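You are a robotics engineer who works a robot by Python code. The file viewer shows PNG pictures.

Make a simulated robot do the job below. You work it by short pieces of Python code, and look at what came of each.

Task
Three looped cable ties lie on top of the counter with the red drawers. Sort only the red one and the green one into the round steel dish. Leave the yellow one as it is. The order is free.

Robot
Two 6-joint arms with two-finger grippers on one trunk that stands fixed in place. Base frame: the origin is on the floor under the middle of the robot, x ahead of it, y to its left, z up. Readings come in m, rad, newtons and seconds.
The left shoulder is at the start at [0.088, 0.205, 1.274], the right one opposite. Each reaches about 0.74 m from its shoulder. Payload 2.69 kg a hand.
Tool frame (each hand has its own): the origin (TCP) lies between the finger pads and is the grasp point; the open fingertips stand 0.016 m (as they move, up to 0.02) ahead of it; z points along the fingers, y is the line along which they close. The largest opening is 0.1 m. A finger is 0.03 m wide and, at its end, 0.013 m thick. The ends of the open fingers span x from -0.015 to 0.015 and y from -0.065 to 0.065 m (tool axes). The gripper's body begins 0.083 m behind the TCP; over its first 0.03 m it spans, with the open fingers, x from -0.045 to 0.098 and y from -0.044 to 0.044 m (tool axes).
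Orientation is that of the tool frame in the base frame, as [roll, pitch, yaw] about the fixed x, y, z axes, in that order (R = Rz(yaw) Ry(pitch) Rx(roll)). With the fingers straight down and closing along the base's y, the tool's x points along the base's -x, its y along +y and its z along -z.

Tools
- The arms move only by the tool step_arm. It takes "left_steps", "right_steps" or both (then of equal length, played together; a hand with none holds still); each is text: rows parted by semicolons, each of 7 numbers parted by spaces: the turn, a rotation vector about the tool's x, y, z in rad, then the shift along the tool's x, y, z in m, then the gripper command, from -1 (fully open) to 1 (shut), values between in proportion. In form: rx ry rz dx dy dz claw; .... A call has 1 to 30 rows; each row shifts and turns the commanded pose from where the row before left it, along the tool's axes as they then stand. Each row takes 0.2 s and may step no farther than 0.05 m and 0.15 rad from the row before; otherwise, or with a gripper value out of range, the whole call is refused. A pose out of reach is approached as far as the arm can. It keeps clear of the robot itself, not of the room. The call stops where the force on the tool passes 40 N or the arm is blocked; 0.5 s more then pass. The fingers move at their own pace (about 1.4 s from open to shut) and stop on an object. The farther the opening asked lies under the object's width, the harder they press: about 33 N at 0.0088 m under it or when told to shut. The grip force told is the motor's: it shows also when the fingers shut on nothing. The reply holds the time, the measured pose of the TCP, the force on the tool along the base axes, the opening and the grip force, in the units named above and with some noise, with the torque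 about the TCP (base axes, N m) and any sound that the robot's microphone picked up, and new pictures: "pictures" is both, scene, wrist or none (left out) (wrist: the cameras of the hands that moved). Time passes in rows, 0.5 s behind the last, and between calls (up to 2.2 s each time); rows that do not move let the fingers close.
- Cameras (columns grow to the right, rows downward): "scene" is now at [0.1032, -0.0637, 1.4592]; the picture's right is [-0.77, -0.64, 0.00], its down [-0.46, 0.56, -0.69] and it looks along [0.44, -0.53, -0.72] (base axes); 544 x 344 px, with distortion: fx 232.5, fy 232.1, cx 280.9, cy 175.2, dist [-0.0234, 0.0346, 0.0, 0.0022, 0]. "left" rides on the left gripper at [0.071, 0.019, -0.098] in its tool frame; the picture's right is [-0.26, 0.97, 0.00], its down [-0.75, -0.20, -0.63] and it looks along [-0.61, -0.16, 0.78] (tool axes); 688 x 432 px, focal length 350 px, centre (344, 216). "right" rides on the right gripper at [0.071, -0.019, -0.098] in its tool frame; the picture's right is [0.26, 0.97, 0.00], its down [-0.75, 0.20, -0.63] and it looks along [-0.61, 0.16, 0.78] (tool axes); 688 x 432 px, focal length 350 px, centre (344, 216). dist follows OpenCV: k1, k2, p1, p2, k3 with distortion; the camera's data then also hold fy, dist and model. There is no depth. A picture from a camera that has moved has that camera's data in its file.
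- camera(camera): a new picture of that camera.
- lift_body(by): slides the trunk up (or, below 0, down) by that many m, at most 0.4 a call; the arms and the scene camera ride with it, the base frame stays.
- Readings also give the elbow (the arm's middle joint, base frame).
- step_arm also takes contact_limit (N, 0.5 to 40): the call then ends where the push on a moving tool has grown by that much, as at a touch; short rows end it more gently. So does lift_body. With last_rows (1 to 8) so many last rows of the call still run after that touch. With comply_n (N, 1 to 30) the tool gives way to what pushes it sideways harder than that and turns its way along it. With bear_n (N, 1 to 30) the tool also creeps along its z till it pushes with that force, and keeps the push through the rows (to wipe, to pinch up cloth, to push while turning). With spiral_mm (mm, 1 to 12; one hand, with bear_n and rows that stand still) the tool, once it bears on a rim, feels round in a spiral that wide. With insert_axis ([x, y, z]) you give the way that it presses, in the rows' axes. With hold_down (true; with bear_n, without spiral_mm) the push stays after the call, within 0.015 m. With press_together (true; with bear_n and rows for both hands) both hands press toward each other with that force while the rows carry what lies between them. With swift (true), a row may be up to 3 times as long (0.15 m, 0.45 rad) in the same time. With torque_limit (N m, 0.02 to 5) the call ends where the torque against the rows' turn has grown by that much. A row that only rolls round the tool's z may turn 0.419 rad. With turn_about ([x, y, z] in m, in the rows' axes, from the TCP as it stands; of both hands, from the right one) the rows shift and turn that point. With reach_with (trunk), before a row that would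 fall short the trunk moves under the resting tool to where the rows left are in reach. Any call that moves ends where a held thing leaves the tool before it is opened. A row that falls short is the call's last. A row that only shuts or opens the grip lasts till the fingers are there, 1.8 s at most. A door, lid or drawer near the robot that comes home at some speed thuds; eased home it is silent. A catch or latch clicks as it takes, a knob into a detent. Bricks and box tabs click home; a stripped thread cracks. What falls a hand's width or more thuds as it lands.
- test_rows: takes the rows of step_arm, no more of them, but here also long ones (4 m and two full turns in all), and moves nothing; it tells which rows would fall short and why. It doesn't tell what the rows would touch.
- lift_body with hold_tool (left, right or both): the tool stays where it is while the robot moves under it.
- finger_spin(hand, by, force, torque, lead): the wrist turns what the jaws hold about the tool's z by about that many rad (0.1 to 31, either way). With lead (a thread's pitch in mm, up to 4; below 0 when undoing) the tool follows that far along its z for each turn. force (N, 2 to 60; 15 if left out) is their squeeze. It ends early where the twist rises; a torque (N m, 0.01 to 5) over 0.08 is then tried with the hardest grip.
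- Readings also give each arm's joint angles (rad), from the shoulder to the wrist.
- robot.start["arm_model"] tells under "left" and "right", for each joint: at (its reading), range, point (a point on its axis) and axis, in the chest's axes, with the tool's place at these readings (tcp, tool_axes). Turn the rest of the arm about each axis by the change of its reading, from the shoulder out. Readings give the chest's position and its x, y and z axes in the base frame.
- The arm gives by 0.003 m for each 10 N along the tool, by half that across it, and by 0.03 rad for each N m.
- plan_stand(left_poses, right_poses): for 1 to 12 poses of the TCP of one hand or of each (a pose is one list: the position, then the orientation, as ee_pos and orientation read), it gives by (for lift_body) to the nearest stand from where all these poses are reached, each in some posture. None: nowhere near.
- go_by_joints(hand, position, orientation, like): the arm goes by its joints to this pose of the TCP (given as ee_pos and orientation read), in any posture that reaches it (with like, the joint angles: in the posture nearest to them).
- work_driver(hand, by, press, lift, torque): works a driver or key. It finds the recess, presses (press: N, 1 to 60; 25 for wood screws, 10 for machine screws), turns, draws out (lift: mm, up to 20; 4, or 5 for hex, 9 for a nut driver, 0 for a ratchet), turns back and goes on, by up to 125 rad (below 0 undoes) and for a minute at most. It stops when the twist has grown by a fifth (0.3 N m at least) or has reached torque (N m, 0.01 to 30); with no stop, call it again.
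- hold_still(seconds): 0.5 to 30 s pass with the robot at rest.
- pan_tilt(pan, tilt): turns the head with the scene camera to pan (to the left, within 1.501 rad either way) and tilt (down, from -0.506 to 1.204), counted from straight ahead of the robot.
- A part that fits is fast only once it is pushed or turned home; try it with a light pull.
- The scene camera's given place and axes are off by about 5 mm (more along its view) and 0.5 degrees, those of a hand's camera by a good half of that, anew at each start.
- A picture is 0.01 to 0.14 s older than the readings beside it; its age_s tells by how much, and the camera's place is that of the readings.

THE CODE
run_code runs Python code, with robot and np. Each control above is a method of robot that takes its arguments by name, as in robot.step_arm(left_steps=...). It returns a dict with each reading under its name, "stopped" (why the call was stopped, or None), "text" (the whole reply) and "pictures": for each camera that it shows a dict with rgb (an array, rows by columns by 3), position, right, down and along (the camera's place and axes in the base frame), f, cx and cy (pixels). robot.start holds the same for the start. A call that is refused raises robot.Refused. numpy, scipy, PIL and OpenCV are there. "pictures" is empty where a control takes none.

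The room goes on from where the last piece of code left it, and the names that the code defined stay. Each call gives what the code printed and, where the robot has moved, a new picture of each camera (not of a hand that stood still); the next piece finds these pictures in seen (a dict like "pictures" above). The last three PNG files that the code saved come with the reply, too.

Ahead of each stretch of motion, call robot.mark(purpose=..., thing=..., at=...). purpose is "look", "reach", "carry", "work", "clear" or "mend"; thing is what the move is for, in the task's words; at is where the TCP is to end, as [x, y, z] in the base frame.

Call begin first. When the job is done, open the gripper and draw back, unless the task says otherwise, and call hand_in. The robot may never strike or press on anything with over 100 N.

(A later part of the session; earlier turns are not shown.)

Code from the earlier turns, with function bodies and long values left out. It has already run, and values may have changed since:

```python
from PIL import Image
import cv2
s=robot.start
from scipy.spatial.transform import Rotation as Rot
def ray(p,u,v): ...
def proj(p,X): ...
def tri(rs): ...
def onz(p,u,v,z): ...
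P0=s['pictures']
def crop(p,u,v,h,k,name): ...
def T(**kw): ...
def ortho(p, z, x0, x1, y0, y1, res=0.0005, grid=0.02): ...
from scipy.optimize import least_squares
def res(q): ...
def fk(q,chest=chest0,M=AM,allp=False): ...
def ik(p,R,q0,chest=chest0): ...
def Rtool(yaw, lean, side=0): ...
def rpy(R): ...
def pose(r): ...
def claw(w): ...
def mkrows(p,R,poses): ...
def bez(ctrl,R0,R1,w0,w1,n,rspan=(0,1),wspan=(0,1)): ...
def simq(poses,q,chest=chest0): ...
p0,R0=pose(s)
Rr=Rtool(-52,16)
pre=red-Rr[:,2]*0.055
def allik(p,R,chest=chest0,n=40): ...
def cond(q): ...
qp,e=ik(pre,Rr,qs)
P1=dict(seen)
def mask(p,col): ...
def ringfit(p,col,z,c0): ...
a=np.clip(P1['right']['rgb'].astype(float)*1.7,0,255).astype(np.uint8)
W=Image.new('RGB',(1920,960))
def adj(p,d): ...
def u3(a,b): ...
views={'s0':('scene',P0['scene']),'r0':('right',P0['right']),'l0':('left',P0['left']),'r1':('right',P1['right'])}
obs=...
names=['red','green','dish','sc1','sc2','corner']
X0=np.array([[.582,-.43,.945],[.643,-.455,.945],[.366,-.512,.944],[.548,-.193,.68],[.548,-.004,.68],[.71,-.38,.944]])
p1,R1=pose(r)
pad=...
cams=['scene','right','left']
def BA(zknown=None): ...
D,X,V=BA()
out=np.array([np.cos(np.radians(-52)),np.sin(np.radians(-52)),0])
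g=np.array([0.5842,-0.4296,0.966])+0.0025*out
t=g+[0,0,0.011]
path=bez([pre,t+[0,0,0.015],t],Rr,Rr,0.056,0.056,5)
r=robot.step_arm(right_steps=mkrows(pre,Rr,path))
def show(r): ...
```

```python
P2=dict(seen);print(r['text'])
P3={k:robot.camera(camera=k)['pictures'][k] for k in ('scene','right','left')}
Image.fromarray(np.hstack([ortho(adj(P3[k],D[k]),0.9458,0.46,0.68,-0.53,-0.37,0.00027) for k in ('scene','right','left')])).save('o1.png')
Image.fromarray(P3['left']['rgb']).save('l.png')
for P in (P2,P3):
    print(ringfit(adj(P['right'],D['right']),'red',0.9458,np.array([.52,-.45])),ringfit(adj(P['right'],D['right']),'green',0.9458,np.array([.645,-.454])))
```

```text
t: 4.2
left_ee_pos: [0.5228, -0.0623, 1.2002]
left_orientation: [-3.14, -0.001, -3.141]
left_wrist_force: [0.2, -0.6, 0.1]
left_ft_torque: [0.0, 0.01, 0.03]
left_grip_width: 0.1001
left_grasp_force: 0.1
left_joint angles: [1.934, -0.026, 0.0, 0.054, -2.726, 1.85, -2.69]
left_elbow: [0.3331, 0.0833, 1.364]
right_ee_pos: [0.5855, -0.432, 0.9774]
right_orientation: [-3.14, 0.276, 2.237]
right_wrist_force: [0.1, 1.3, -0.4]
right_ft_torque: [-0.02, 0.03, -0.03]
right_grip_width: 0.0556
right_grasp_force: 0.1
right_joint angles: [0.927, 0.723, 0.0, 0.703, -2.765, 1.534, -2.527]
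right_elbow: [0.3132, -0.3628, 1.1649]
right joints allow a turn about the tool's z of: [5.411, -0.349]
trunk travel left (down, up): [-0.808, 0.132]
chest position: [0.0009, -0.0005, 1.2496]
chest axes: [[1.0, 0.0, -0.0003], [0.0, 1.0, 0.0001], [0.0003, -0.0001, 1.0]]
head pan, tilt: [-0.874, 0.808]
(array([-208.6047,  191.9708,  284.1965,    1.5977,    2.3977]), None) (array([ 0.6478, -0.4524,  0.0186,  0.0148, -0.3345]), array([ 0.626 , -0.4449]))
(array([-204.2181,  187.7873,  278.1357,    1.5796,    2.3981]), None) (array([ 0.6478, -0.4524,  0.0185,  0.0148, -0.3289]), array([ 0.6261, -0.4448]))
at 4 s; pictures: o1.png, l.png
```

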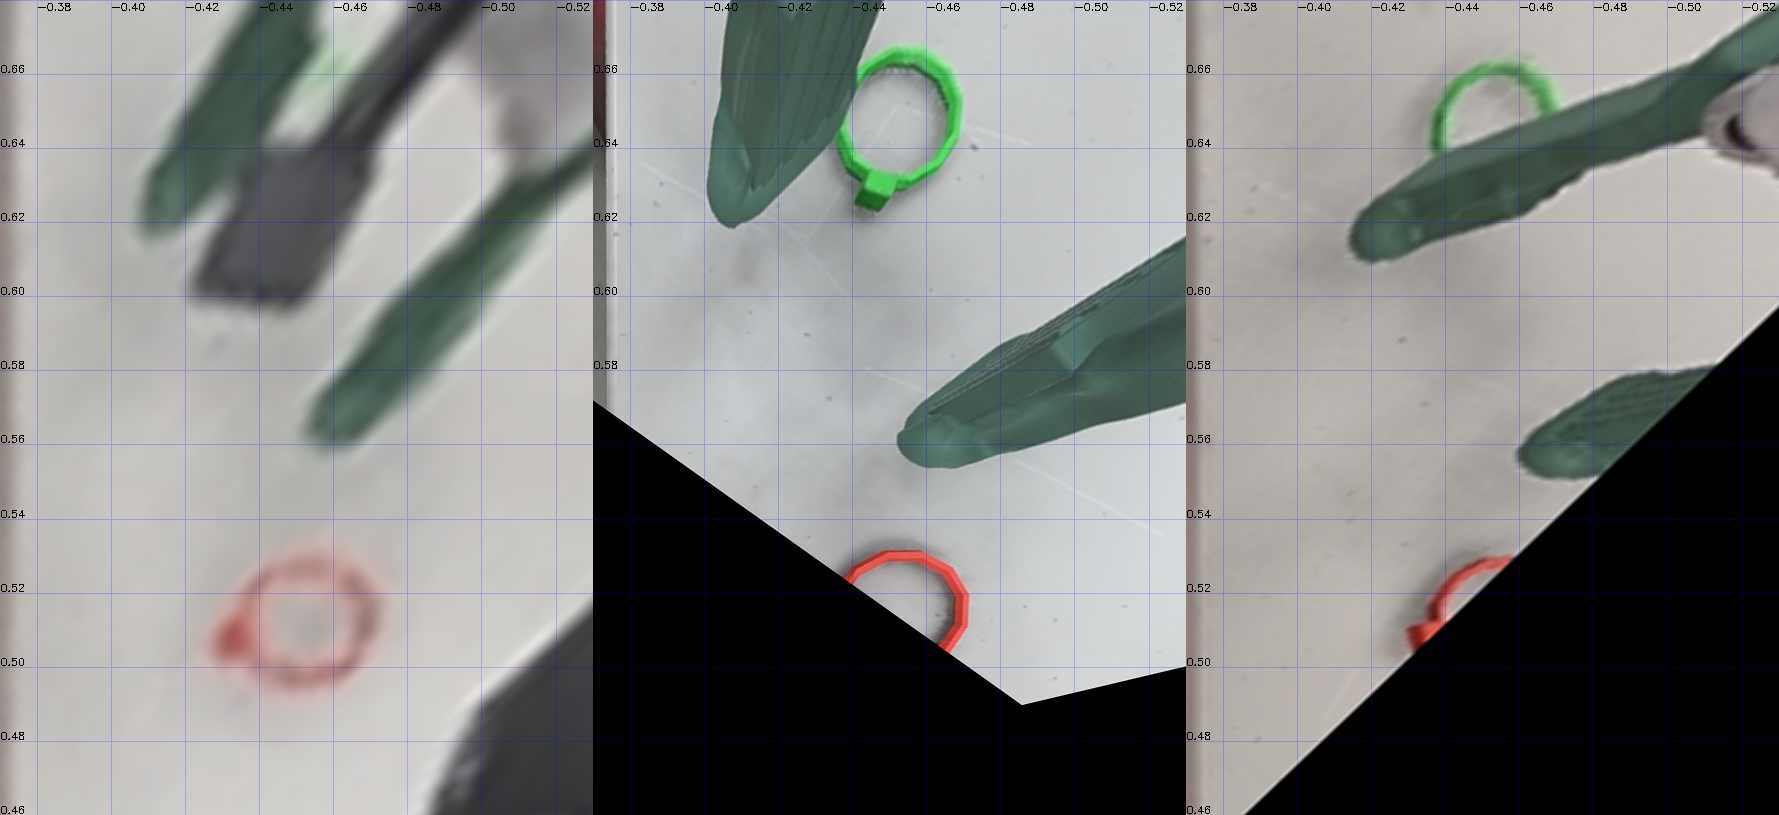

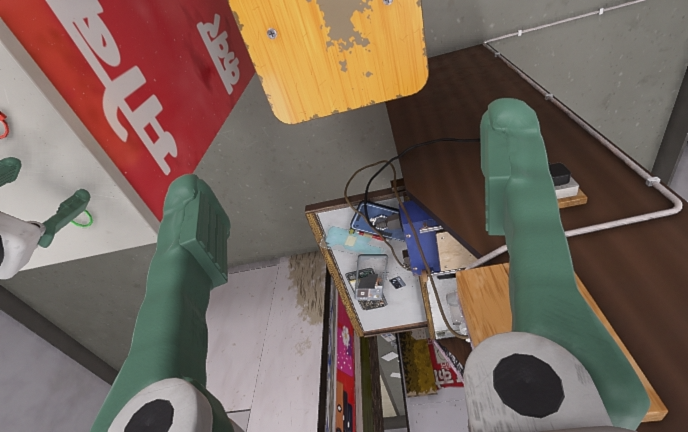

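```python
p2,R2=pose(r)
for (p,R),c in (((p0,R0),P0['right']),((p1,R1),P1['right']),((p2,R2),P2['right']),((p2,R2),P3['right'])):
    print(R.T@(c['position']-p),R.T@c['right'],R.T@c['along'])
o=[ortho(adj(c,D['right']),0.944,0.54,0.72,-0.53,-0.36,0.0002,0.01) for c in (P1['right'],P3['right'])]
Image.fromarray(np.hstack(o)).save('o1.png')
```

```text
[ 0.0718 -0.0192 -0.0969] [0.2569 0.9665 0.0017] [-0.6074  0.16    0.7781]
[ 0.07   -0.02   -0.0956] [0.2601 0.9656 0.0006] [-0.6073  0.1631  0.7776]
[ 0.0704 -0.0174 -0.097 ] [ 0.2608  0.9654 -0.0003] [-0.6083  0.1645  0.7764]
[ 0.0704 -0.0174 -0.097 ] [ 0.2608  0.9654 -0.0003] [-0.6083  0.1645  0.7764]
at 4 s; pictures: o1.png
```

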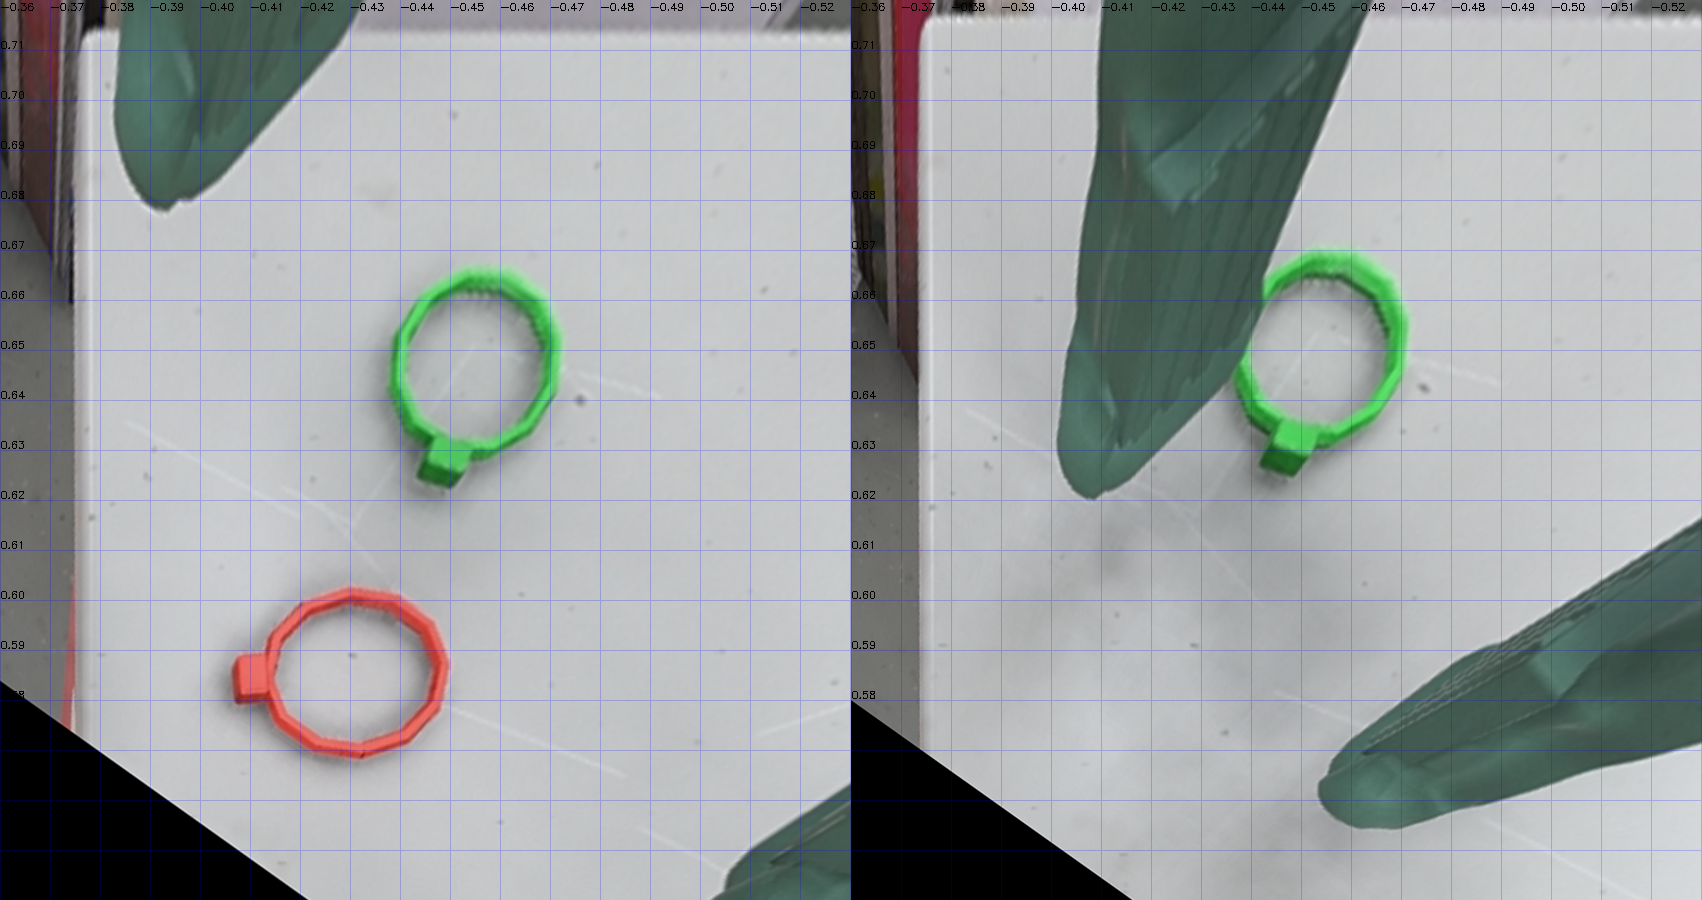

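```python
def fixcam(c,p,R,sg=1):
    rt=np.array([0.2588*sg,0.9659,0]);al=np.array([-0.608,0.1629*sg,0.777]);al/=np.linalg.norm(al);dn=np.cross(al,rt)
    o=dict(c);o['position']=p+R@[0.071,-0.019*sg,-0.098];o['right']=R@rt;o['down']=R@dn;o['along']=R@al;return o
pl=np.array(s['left_ee_pos']);Rl=Rot.from_euler('xyz',s['left_orientation']).as_matrix()
views={'s0':('scene',P0['scene']),'r0':('right',fixcam(P0['right'],p0,R0)),'l0':('left',fixcam(P0['left'],pl,Rl,-1)),'r1':('right',fixcam(P1['right'],p1,R1)),'r2':('right',fixcam(P3['right'],p2,R2))}
P1['right']=views['r1'][1]
c=views['r2'][1];q,h=ringfit(c,'green',0.945,np.array([.645,-.454]));obs.append(('green','r2',proj(c,np.r_[q[:2],.945])[0],0.5))
D,X,V=BA()
def fit2(p,col,z,c0,ang):
    v,u=np.nonzero(mask(p,col))
    d=p['along']+((u-p['cx'])/p['f'])[:,None]*p['right']+((v-p['cy'])/p['f'])[:,None]*p['down']
    X=(p['position']+d*((z-p['position'][2])/d[:,2])[:,None])[:,:2];X=X[np.linalg.norm(X-c0[:2],axis=1)<0.035]
    def rs(q):
        c,s_=np.cos(ang),np.sin(ang);E=X-q[:2]
        return (np.hypot(E@[c,s_]/.0181,E@[-s_,c]/.015)-1)*0.017
    return least_squares(rs,c0[:2],loss='cauchy',f_scale=0.0015,x_scale=.01).x
zr=X['red'][2]
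print(fit2(adj(c,D['right']),'red',zr,np.array([.514,-.453]),np.radians(107)))
print(fit2(adj(fixcam(P3['left'],pl,Rl,-1),D['left']+V['l0']),'red',zr,np.array([.514,-.453]),np.radians(107)))
for yaw in (-30,-35,-45,-55,-60):
    for lean in (0,5):
        q,e=ik(np.array([.514,-.453,.964]),Rtool(yaw,lean),qp);print(yaw,lean,q,e,cond(q))
```

```text
cost 9.238170417675734 29
{'scene': array([-0.0041, -0.0018, -0.0088, -0.0009,  0.0012,  0.0005]), 'right': array([ 0.0023,  0.0077,  0.0022, -0.0011,  0.0012,  0.0056]), 'left': array([-0.0026,  0.0027, -0.0049,  0.001 ,  0.0021, -0.0017])}
{'red': array([ 0.5837, -0.4291,  0.946 ]), 'green': array([ 0.6444, -0.4536,  0.946 ]), 'dish': array([ 0.3658, -0.5027,  0.9461]), 'sc1': array([ 0.5464, -0.1891,  0.6794]), 'sc2': array([ 0.5475, -0.001 ,  0.6794]), 'corner': array([ 0.7101, -0.3753,  0.9444])}
[ 0.0108  0.0445 -0.0215]
sd {'red': array([0.0015, 0.0012, 0.0027]), 'green': array([0.0021, 0.0015, 0.0027]), 'dish': array([0.0016, 0.0018, 0.0031]), 'sc1': array([0.0029, 0.0016, 0.0062]), 'sc2': array([0.0032, 0.0024, 0.0062]), 'corner': array([0.0032, 0.0018, 0.0029])}
[ 0.512  -0.4528]
[ 0.5121 -0.4535]
-30 0 [ 0.8035  0.8542  0.      0.7091 -2.4926  1.7045 -3.002 ] 0.0017796079769170955 0.0591
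-30 5 [ 0.7199  0.8699  0.      0.8635 -2.4543  1.6759 -2.9401] 4.0526963361030775e-08 0.0729
-35 0 [ 0.8141  0.8533  0.      0.6865 -2.4968  1.7001 -2.9302] 4.6652818910682705e-09 0.0571
-35 5 [ 0.7222  0.8673  0.      0.8648 -2.4642  1.6799 -2.8513] 8.017152810304174e-10 0.073
-45 0 [ 0.8142  0.8533  0.      0.6865 -2.4968  1.7001 -2.7557] 1.6830879120205864e-13 0.0571
-45 5 [ 0.7289  0.8618  0.      0.8637 -2.4845  1.6885 -2.6756] 1.2399227692591889e-12 0.0727
-55 0 [ 0.8142  0.8533  0.      0.6864 -2.4968  1.7001 -2.5812] 6.420594086987345e-14 0.0571
-55 5 [ 0.7378  0.856   0.      0.8575 -2.5049  1.6975 -2.5023] 2.975019207360657e-15 0.072
-60 0 [ 0.8142  0.8533  0.      0.6863 -2.4968  1.7001 -2.4939] 1.715355927433026e-13 0.0571
-60 5 [ 0.7431  0.853   0.      0.8525 -2.515   1.702  -2.4166] 1.5053519169109334e-15 0.0715
at 4 s; pictures: none, as the robot has not moved
```

```python
Rg=Rtool(-60,0)
g=np.array([0.5121,-0.453,0.9645])
t2=g+[0,0,0.009]
path=bez([t,t+[-0.01,0,0.022],t2+[0,0,0.03],t2],Rr,Rg,0.056,0.056,7,rspan=(0,0.85))
rows=mkrows(t,Rr,path)
tr=robot.test_rows(right_steps=rows)['text'];print(tr)
if 'would fall short' not in tr:
    robot.mark(purpose='mend',thing='red cable tie',at=[float(v) for v in t2])
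    r=robot.step_arm(right_steps=rows,pictures='wrist');show(r)
    p3,R3=pose(r);c3=fixcam(r['pictures']['right'],p3,R3)
    print(t2,ringfit(adj(c3,D['right']),'red',zr,g))
```

```text
every row is in reach
{'stopped': None, 't': 6.1, 'right_ee_pos': [0.5117, -0.4536, 0.973], 'right_orientation': [-3.139, 0.004, 2.09], 'right_wrist_force': [0.1, 0.6, -0.1], 'right_ft_torque': [-0.01, -0.01, -0.02], 'right_grip_width': 0.0556, 'right_grasp_force': 0.0, 'right_joint angles': [0.808, 0.869, 0.0, 0.735, -2.484, 1.738, -2.473], 'right_elbow': [0.2769, -0.4026, 1.1617], "right joints allow a turn about the tool's z of": [5.411, -0.524], 'chest position': [0.0008, -0.0007, 1.2496]} []
[ 0.5121 -0.453   0.9735] (array([ 0.5132, -0.4532,  0.0181,  0.015 ,  1.828 ]), array([ 0.5081, -0.4314]))
at 6 s; pictures: scene, right
```

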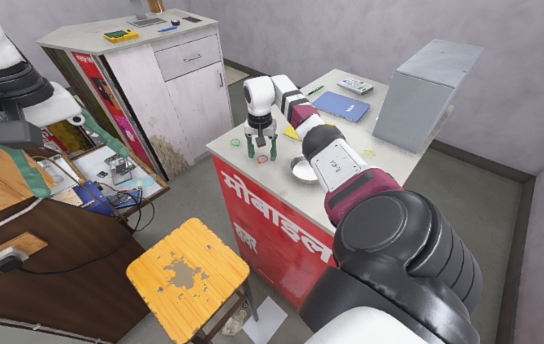

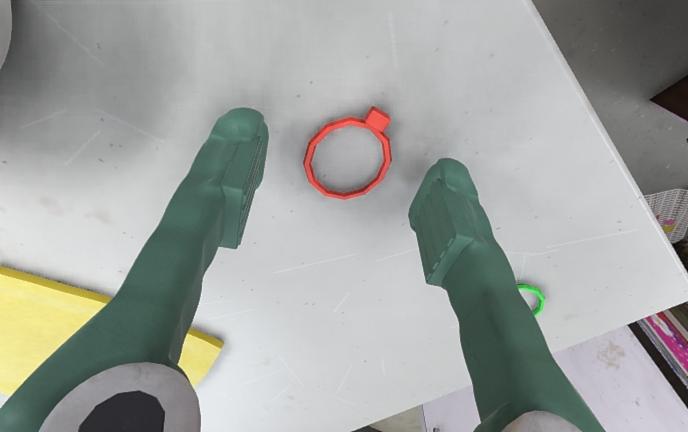

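```python
g=np.array([0.513,-0.453,0.9645])
robot.mark(purpose='reach',thing='red cable tie',at=[float(v) for v in g])
zs=t2[2]-np.cumsum([.002,.002,.0015]+[.001]*10)
path=[(np.r_[g[:2],z],Rg,0.046) for z in zs]
r=robot.step_arm(right_steps=mkrows(t2,Rg,path),contact_limit=2.5,pictures='wrist');show(r)
p4,R4=pose(r);c4=fixcam(r['pictures']['right'],p4,R4)
print(ringfit(adj(c4,D['right']),'red',p4[2]-0.018,g))
```

```text
{'stopped': "stopped in row 12 (right hand): the force on the tool changed by as much as was asked; the commanded pose now lies on the row's line, as far along as the tool got", 't': 9.0, 'right_ee_pos': [0.5138, -0.453, 0.963], 'right_orientation': [-3.139, 0.002, 2.09], 'right_wrist_force': [-0.3, -0.5, 1.7], 'right_ft_torque': [0.04, -0.02, -0.01], 'right_grip_width': 0.0457, 'right_grasp_force': 0.1, 'right_joint angles': [0.806, 0.853, 0.0, 0.7, -2.496, 1.703, -2.485], 'right_elbow': [0.2792, -0.3967, 1.1552], "right joints allow a turn about the tool's z of": [5.411, -0.524], 'chest position': [0.0006, -0.0004, 1.2495]} []
(array([ 0.5149, -0.4544,  0.0186,  0.0153,  1.8314]), array([ 0.5097, -0.4322]))
at 9 s; pictures: scene, right
```

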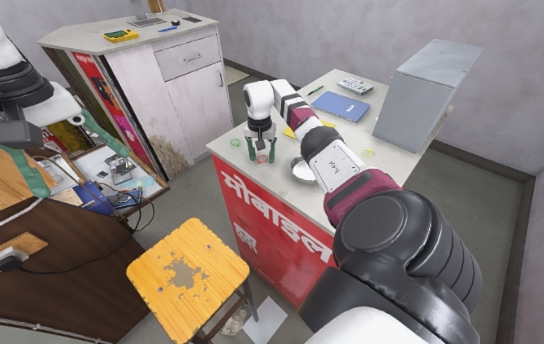

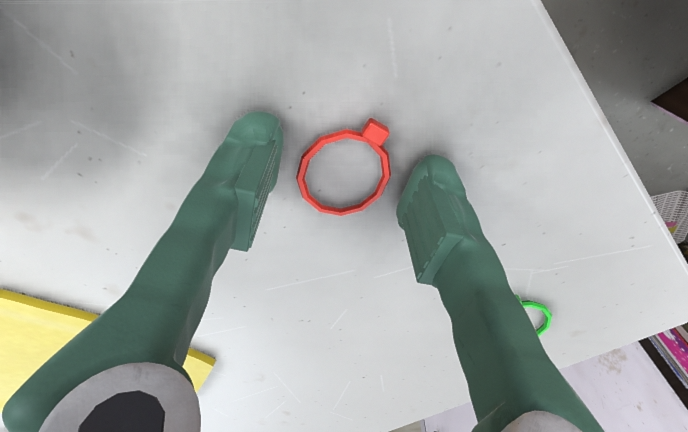

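```python
cw=claw(0.027)
r=robot.step_arm(right_steps=f'0 0 0 0 0 -0.0008 {claw(0.036)}; 0 0 0 0 0 0 {cw}',pictures='wrist');show(r)
crop(r['pictures']['right'],345,170,100,4,'c.png')
```

```text
{'stopped': None, 't': 10.2, 'right_ee_pos': [0.5137, -0.4533, 0.9634], 'right_orientation': [-3.141, 0.004, 2.09], 'right_wrist_force': [-0.4, 0.5, 1.3], 'right_ft_torque': [0.0, 0.01, 0.02], 'right_grip_width': 0.027, 'right_grasp_force': 0.4, 'right_joint angles': [0.81, 0.855, 0.0, 0.696, -2.496, 1.703, -2.485], 'right_elbow': [0.2812, -0.4014, 1.1577], "right joints allow a turn about the tool's z of": [5.411, -0.524], 'chest position': [0.0005, -0.0003, 1.2496]} []
at 10 s; pictures: scene, right, c.png
```

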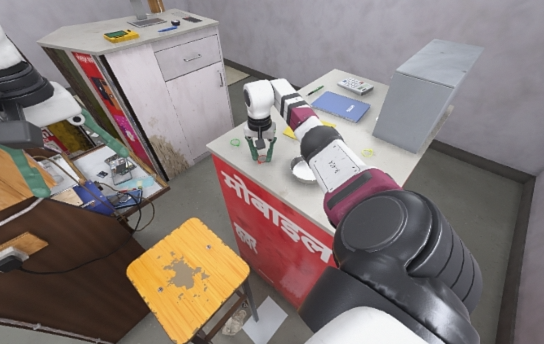

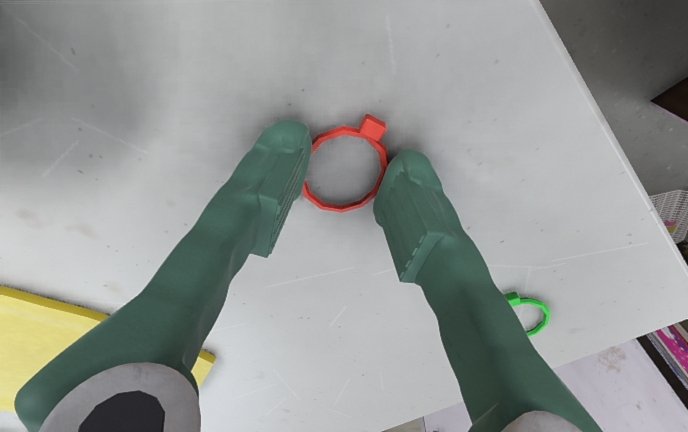

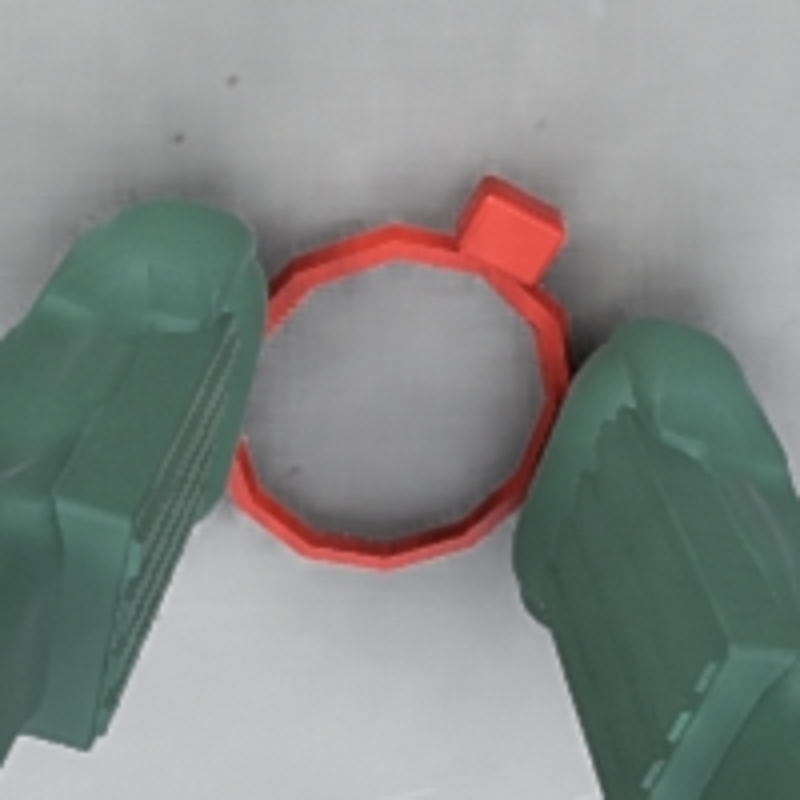

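```python
cw=claw(0.023)
r=robot.step_arm(right_steps=f'0 0 0 0 0 0 {cw}',pictures='wrist');show(r)
crop(r['pictures']['right'],345,170,100,4,'c.png')
```

```text
{'stopped': None, 't': 10.9, 'right_ee_pos': [0.5129, -0.452, 0.9625], 'right_orientation': [-3.141, 0.004, 2.09], 'right_wrist_force': [-0.4, 0.7, 3.1], 'right_mean force': [0.04, -0.22, 3.33], 'right_ft_torque': [0.02, 0.0, -0.04], 'right_grip_width': 0.0232, 'right_grasp_force': 1.4, 'right_joint angles': [0.81, 0.855, 0.0, 0.698, -2.494, 1.703, -2.485], 'right_elbow': [0.2812, -0.4014, 1.1577], "right joints allow a turn about the tool's z of": [5.411, -0.524], 'chest position': [-0.0006, 0.0008, 1.2508]} []
at 11 s; pictures: scene, right, c.png
```

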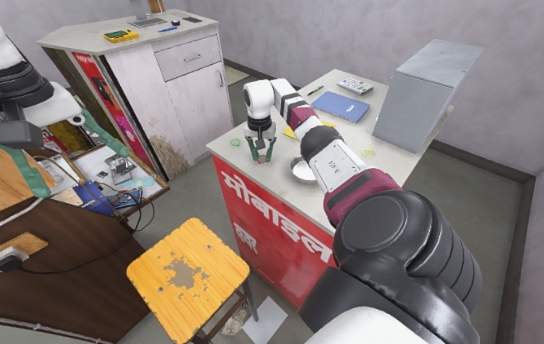

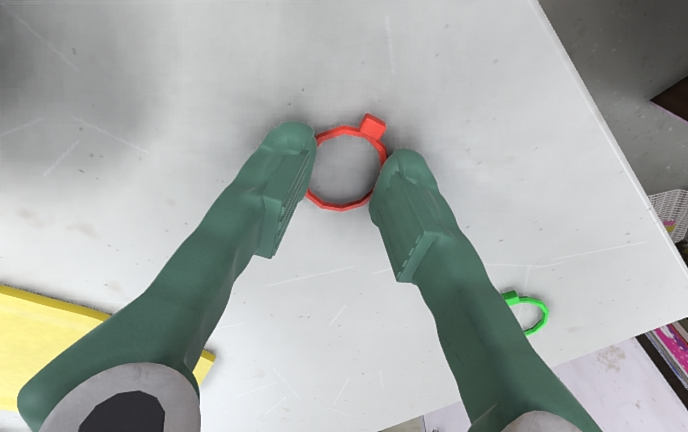

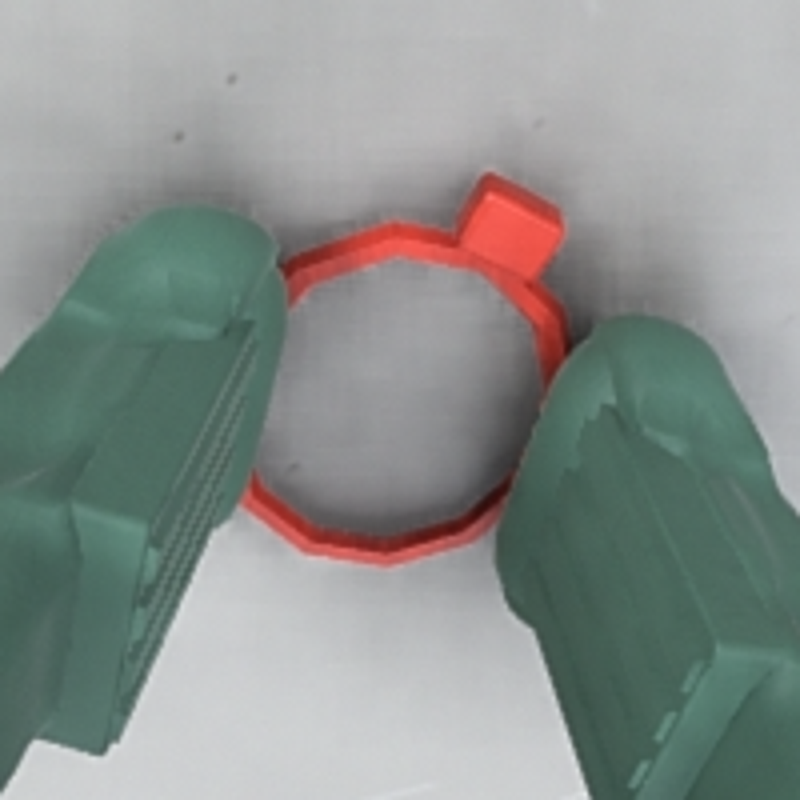

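```python
p5,R5=pose(r);c5=fixcam(r['pictures']['right'],p5,R5)
ct=adj(fixcam(r['pictures']['right'],np.zeros(3),np.eye(3)),D['right'])
def cu(a,b): return 245+a/4-.5,70+b/4-.5
for z in (0.012,0.015,0.018):
    print(z,[onz(ct,*cu(*uv),z)[:2] for uv in ((286,310),(270,400),(250,480),(545,400),(520,470),(498,540))])
print('ring',[onz(ct,*cu(*uv),0.0165)[:2] for uv in ((392,240),(385,565),(568,340),(245,505))])
# pad corners by symmetry
def sym(uvL,uvR):
    o,d=ray(ct,*uvL);o2,d2=ray(ct,*uvR);m=np.array([1,-1,1]);return tri([(o*m,d*m),(o2,d2)])
print(sym(cu(147,523),cu(718,643)))
W=Image.new('RGB',(1920,960))
def br(c): return {'rgb':np.clip(c['rgb'].astype(float)*1.4,0,255).astype(np.uint8)}
W.paste(crop(br(c4),345,170,80,6,None),(0,0));W.paste(crop(br(c5),345,170,80,6,None),(960,0));W.save('c.png')
W=Image.new('RGB',(1800,600))
W.paste(crop(br(seen['scene']),262,150,20,15,None),(0,0));W.paste(crop(br(P0['scene']),283,175,30,10,None),(600,0));W.paste(crop(br(P0['scene']),35,175,30,10,None),(1200,0));W.save('d.png')
```

```text
0.012 [array([ 0.0102, -0.0126]), array([ 0.0012, -0.0121]), array([-0.0076, -0.0121]), array([0.0075, 0.0114]), array([-0.0002,  0.0116]), array([-0.0083,  0.0121])]
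0.015 [array([ 0.0086, -0.0124]), array([-0.0006, -0.0119]), array([-0.0097, -0.0119]), array([0.0058, 0.0122]), array([-0.002 ,  0.0124]), array([-0.0104,  0.0129])]
0.018 [array([ 0.007 , -0.0122]), array([-0.0024, -0.0117]), array([-0.0118, -0.0117]), array([0.0041, 0.0131]), array([-0.0039,  0.0133]), array([-0.0125,  0.0138])]
ring [array([ 0.0166, -0.005 ]), array([-0.0174,  0.0034]), array([0.0114, 0.0126]), array([-0.0137, -0.0117])]
(array([ 0.0104,  0.02  , -0.0211]), [4.291209364755293e-05, 4.2912093647533005e-05])
at 11 s; pictures: c.png, d.png
```

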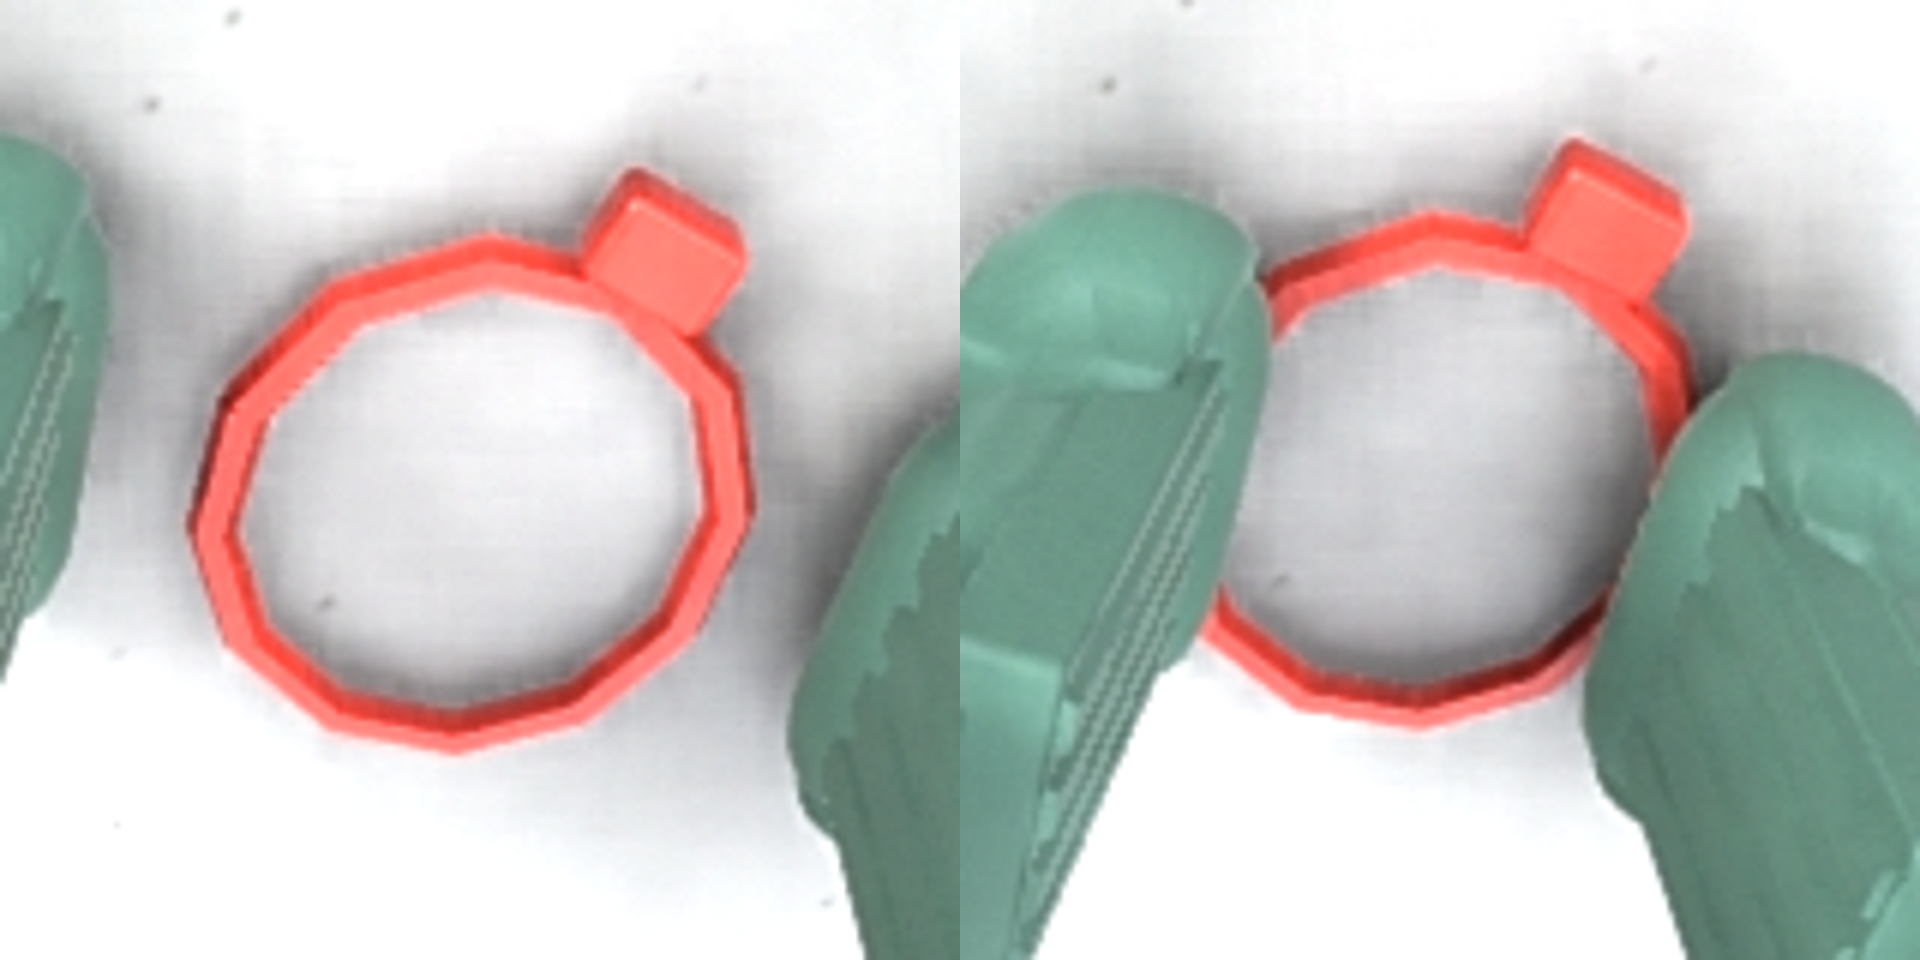

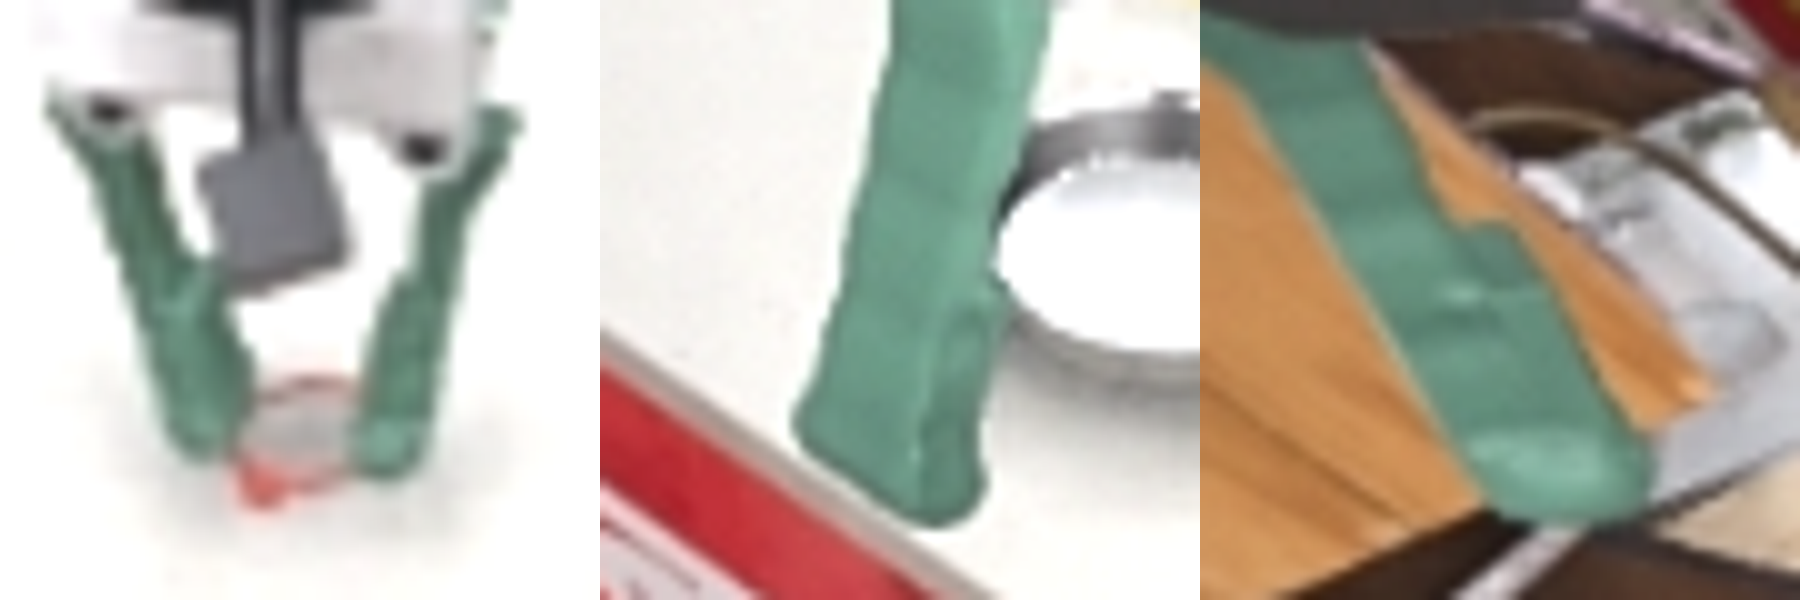

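```python
def avgpic(n=6,cam='right'):
    return np.mean([robot.camera(camera=cam)['pictures'][cam]['rgb'].astype(float) for i in range(n)],0)
A5=avgpic()
def gray(a): return cv2.cvtColor(np.clip(a,0,255).astype(np.uint8),cv2.COLOR_RGB2GRAY)
def relmove(Aa,Ab,zt,Rt=None):
    ga,gb=[cv2.GaussianBlur(x.astype(np.float32).mean(2),(0,0),1.0) for x in (Aa,Ab)]
    ha,hb=[x/cv2.GaussianBlur(x,(0,0),4)-1 for x in (ga,gb)]
    def ok(a):
        a=a.astype(int);fing=(a[...,1]-a[...,0]>10)&(a[...,2]-a[...,0]>8)&(a[...,0]<140);rd=a[...,0]-a[...,1]>40
        return ~cv2.dilate((fing|rd).astype(np.uint8),np.ones((21,21),np.uint8)).astype(bool)
    m=ok(Aa)&ok(Ab);m[:8]=0;m[340:]=0;m[:,:30]=0;m[:,-8:]=0
    vv,uu=np.mgrid[:432,:688];m&=uu<545+vv*0.58
    v,u=np.nonzero(m)
    d=ct['along']+((u-344)/350.5)[:,None]*ct['right']+((v-216)/350.5)[:,None]*ct['down']
    Xp=ct['position']+d*((zt-ct['position'][2])/d[:,2])[:,None]
    from scipy.ndimage import map_coordinates
    def rs(q):
        uv=proj(ct,Rot.from_rotvec(q[3:]).inv().apply(Xp-q[:3]))
        return np.r_[map_coordinates(hb,[uv[:,1],uv[:,0]],order=1,mode='nearest')-ha[v,u],q[3:]*10]
    f=least_squares(rs,[0.0003,0,-0.001,0,0,0],x_scale=[.001]*3+[.01]*3,diff_step=None)
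    return f.x
print(relmove(c4['rgb'],A5,0.02)*1000)
print(relmove(c4['rgb'],seen['right']['rgb'],0.02)*1000)
a=np.clip((A5-30)*1.5,0,255).astype(np.uint8)
crop({'rgb':a},345,170,70,10,'c.png')
```

```text
[  0.6268   0.3999  -1.2061  -2.2145 -13.5165   1.0209]
[  0.6268   0.4042  -1.2016  -2.2203 -13.5416   1.0196]
at 11 s; pictures: c.png
```

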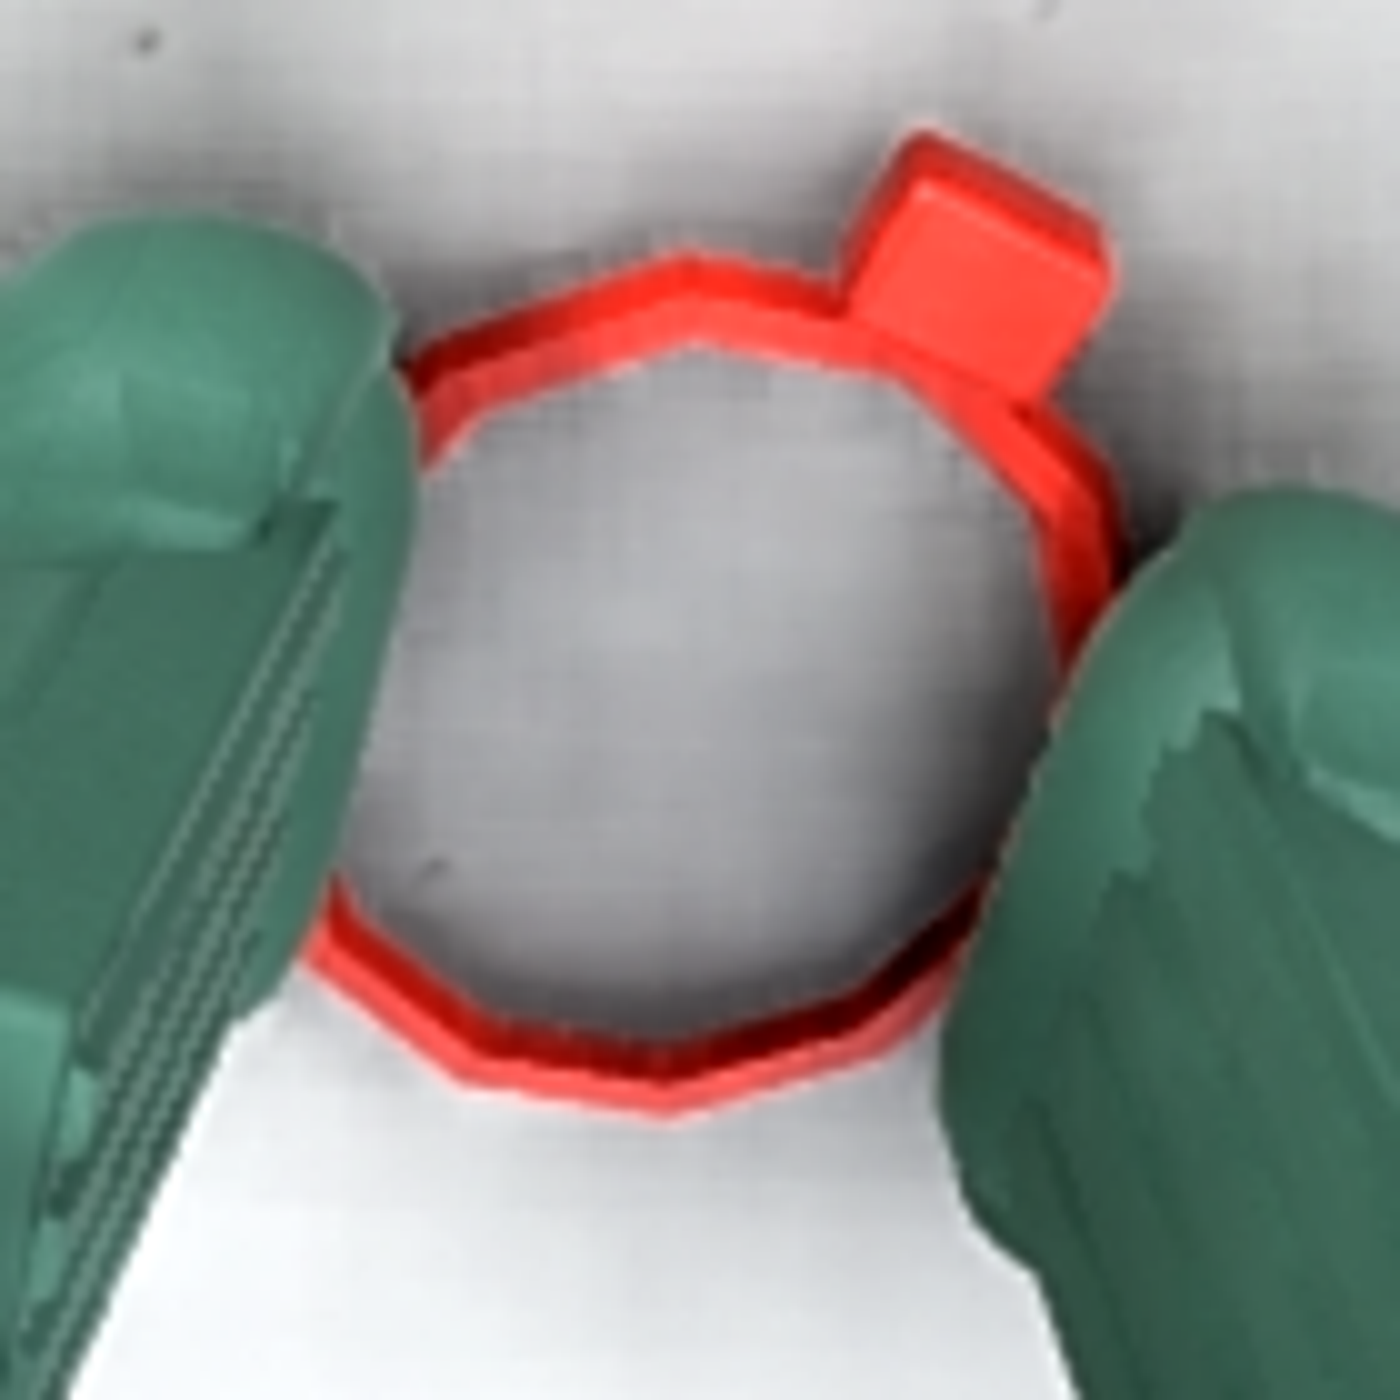

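```python
robot.mark(purpose='mend',thing='red cable tie',at=[0.513,-0.453,0.962])
cw=claw(0.038)
r=robot.step_arm(right_steps=f'0 0 0 0 0 0 {cw}; 0 0 0 0 0 0.0013 {cw}; 0 0 0 0 0 0.0012 {cw}',pictures='wrist');show(r)
A6=r['pictures']['right']['rgb']
print(relmove(c4['rgb'],A6,0.02)*1000)
crop(r['pictures']['right'],345,170,100,4,'c.png')
```

```text
{'stopped': None, 't': 12.5, 'right_ee_pos': [0.5128, -0.4534, 0.9625], 'right_orientation': [-3.141, 0.005, 2.09], 'right_wrist_force': [0.9, -1.8, 2.9], 'right_ft_torque': [0.01, 0.02, 0.03], 'right_grip_width': 0.0381, 'right_grasp_force': 0.1, 'right_joint angles': [0.803, 0.853, 0.0, 0.707, -2.494, 1.702, -2.482], 'right_elbow': [0.2763, -0.3983, 1.1577], "right joints allow a turn about the tool's z of": [5.411, -0.524], 'chest position': [0.0001, -0.0011, 1.2504]} []
[-0.1245  0.1764  0.0188 -2.2762 -1.6723 -0.353 ]
at 12 s; pictures: scene, right, c.png
```

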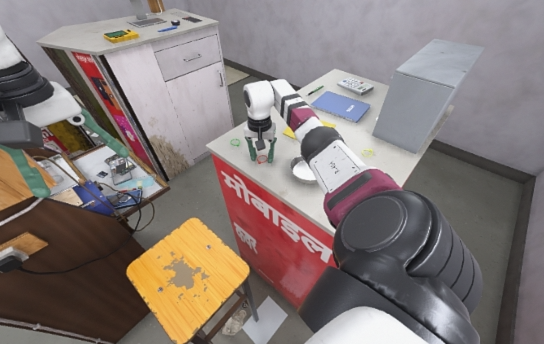

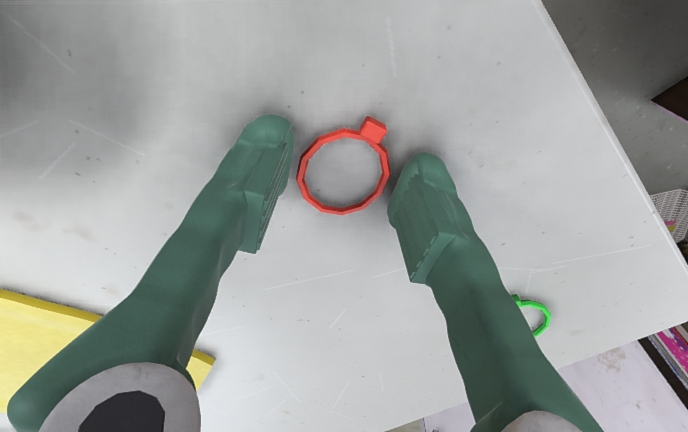

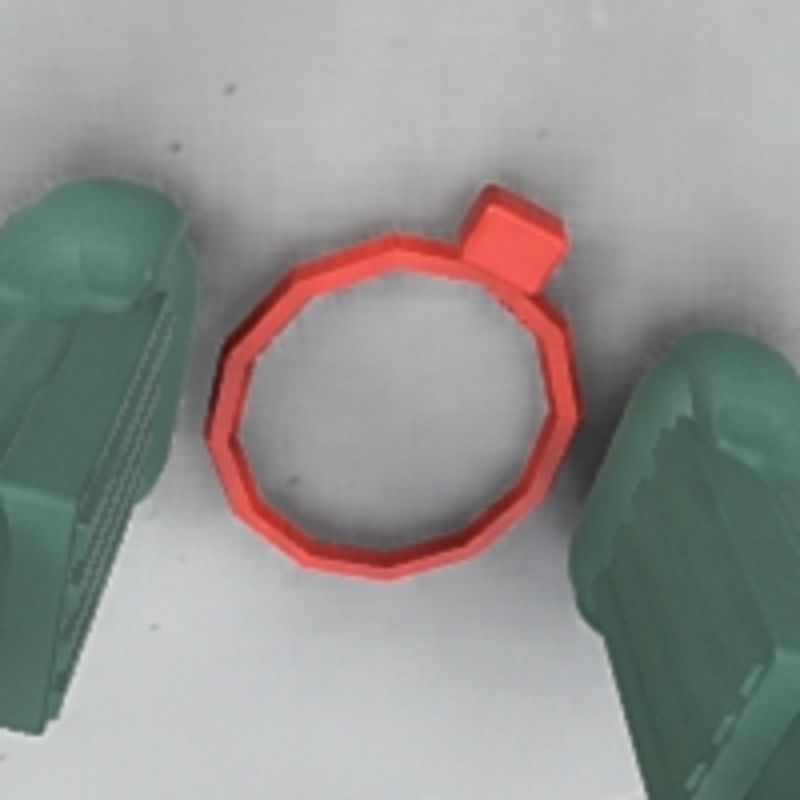

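```python
cw=claw(0.027)
r=robot.step_arm(right_steps=f'0 0 0 0 0 0.0013 {cw}; 0 0 0 0 0 0 {cw}; 0 0 0 0 0 0 {cw}',pictures='wrist');show(r)
A7=r['pictures']['right']['rgb']
print(relmove(c4['rgb'],A7,0.02)*1000)
crop(r['pictures']['right'],345,170,100,4,'c.png')
```

```text
{'stopped': None, 't': 13.3, 'right_ee_pos': [0.5133, -0.4533, 0.9615], 'right_orientation': [-3.139, 0.0, 2.091], 'right_wrist_force': [1.4, -0.8, 5.9], 'right_mean force': [1.52, -0.97, 5.51], 'right_ft_torque': [-0.03, 0.04, -0.03], 'right_grip_width': 0.0311, 'right_grasp_force': 11.1, 'right_joint angles': [0.813, 0.852, 0.0, 0.686, -2.499, 1.698, -2.491], 'right_elbow': [0.2819, -0.3964, 1.1582], "right joints allow a turn about the tool's z of": [5.411, -0.524], 'chest position': [-0.0002, 0.0002, 1.2494]} []
[ 0.5151  1.0736  0.1725  0.6761  0.7943 -1.9223]
at 13 s; pictures: scene, right, c.png
```

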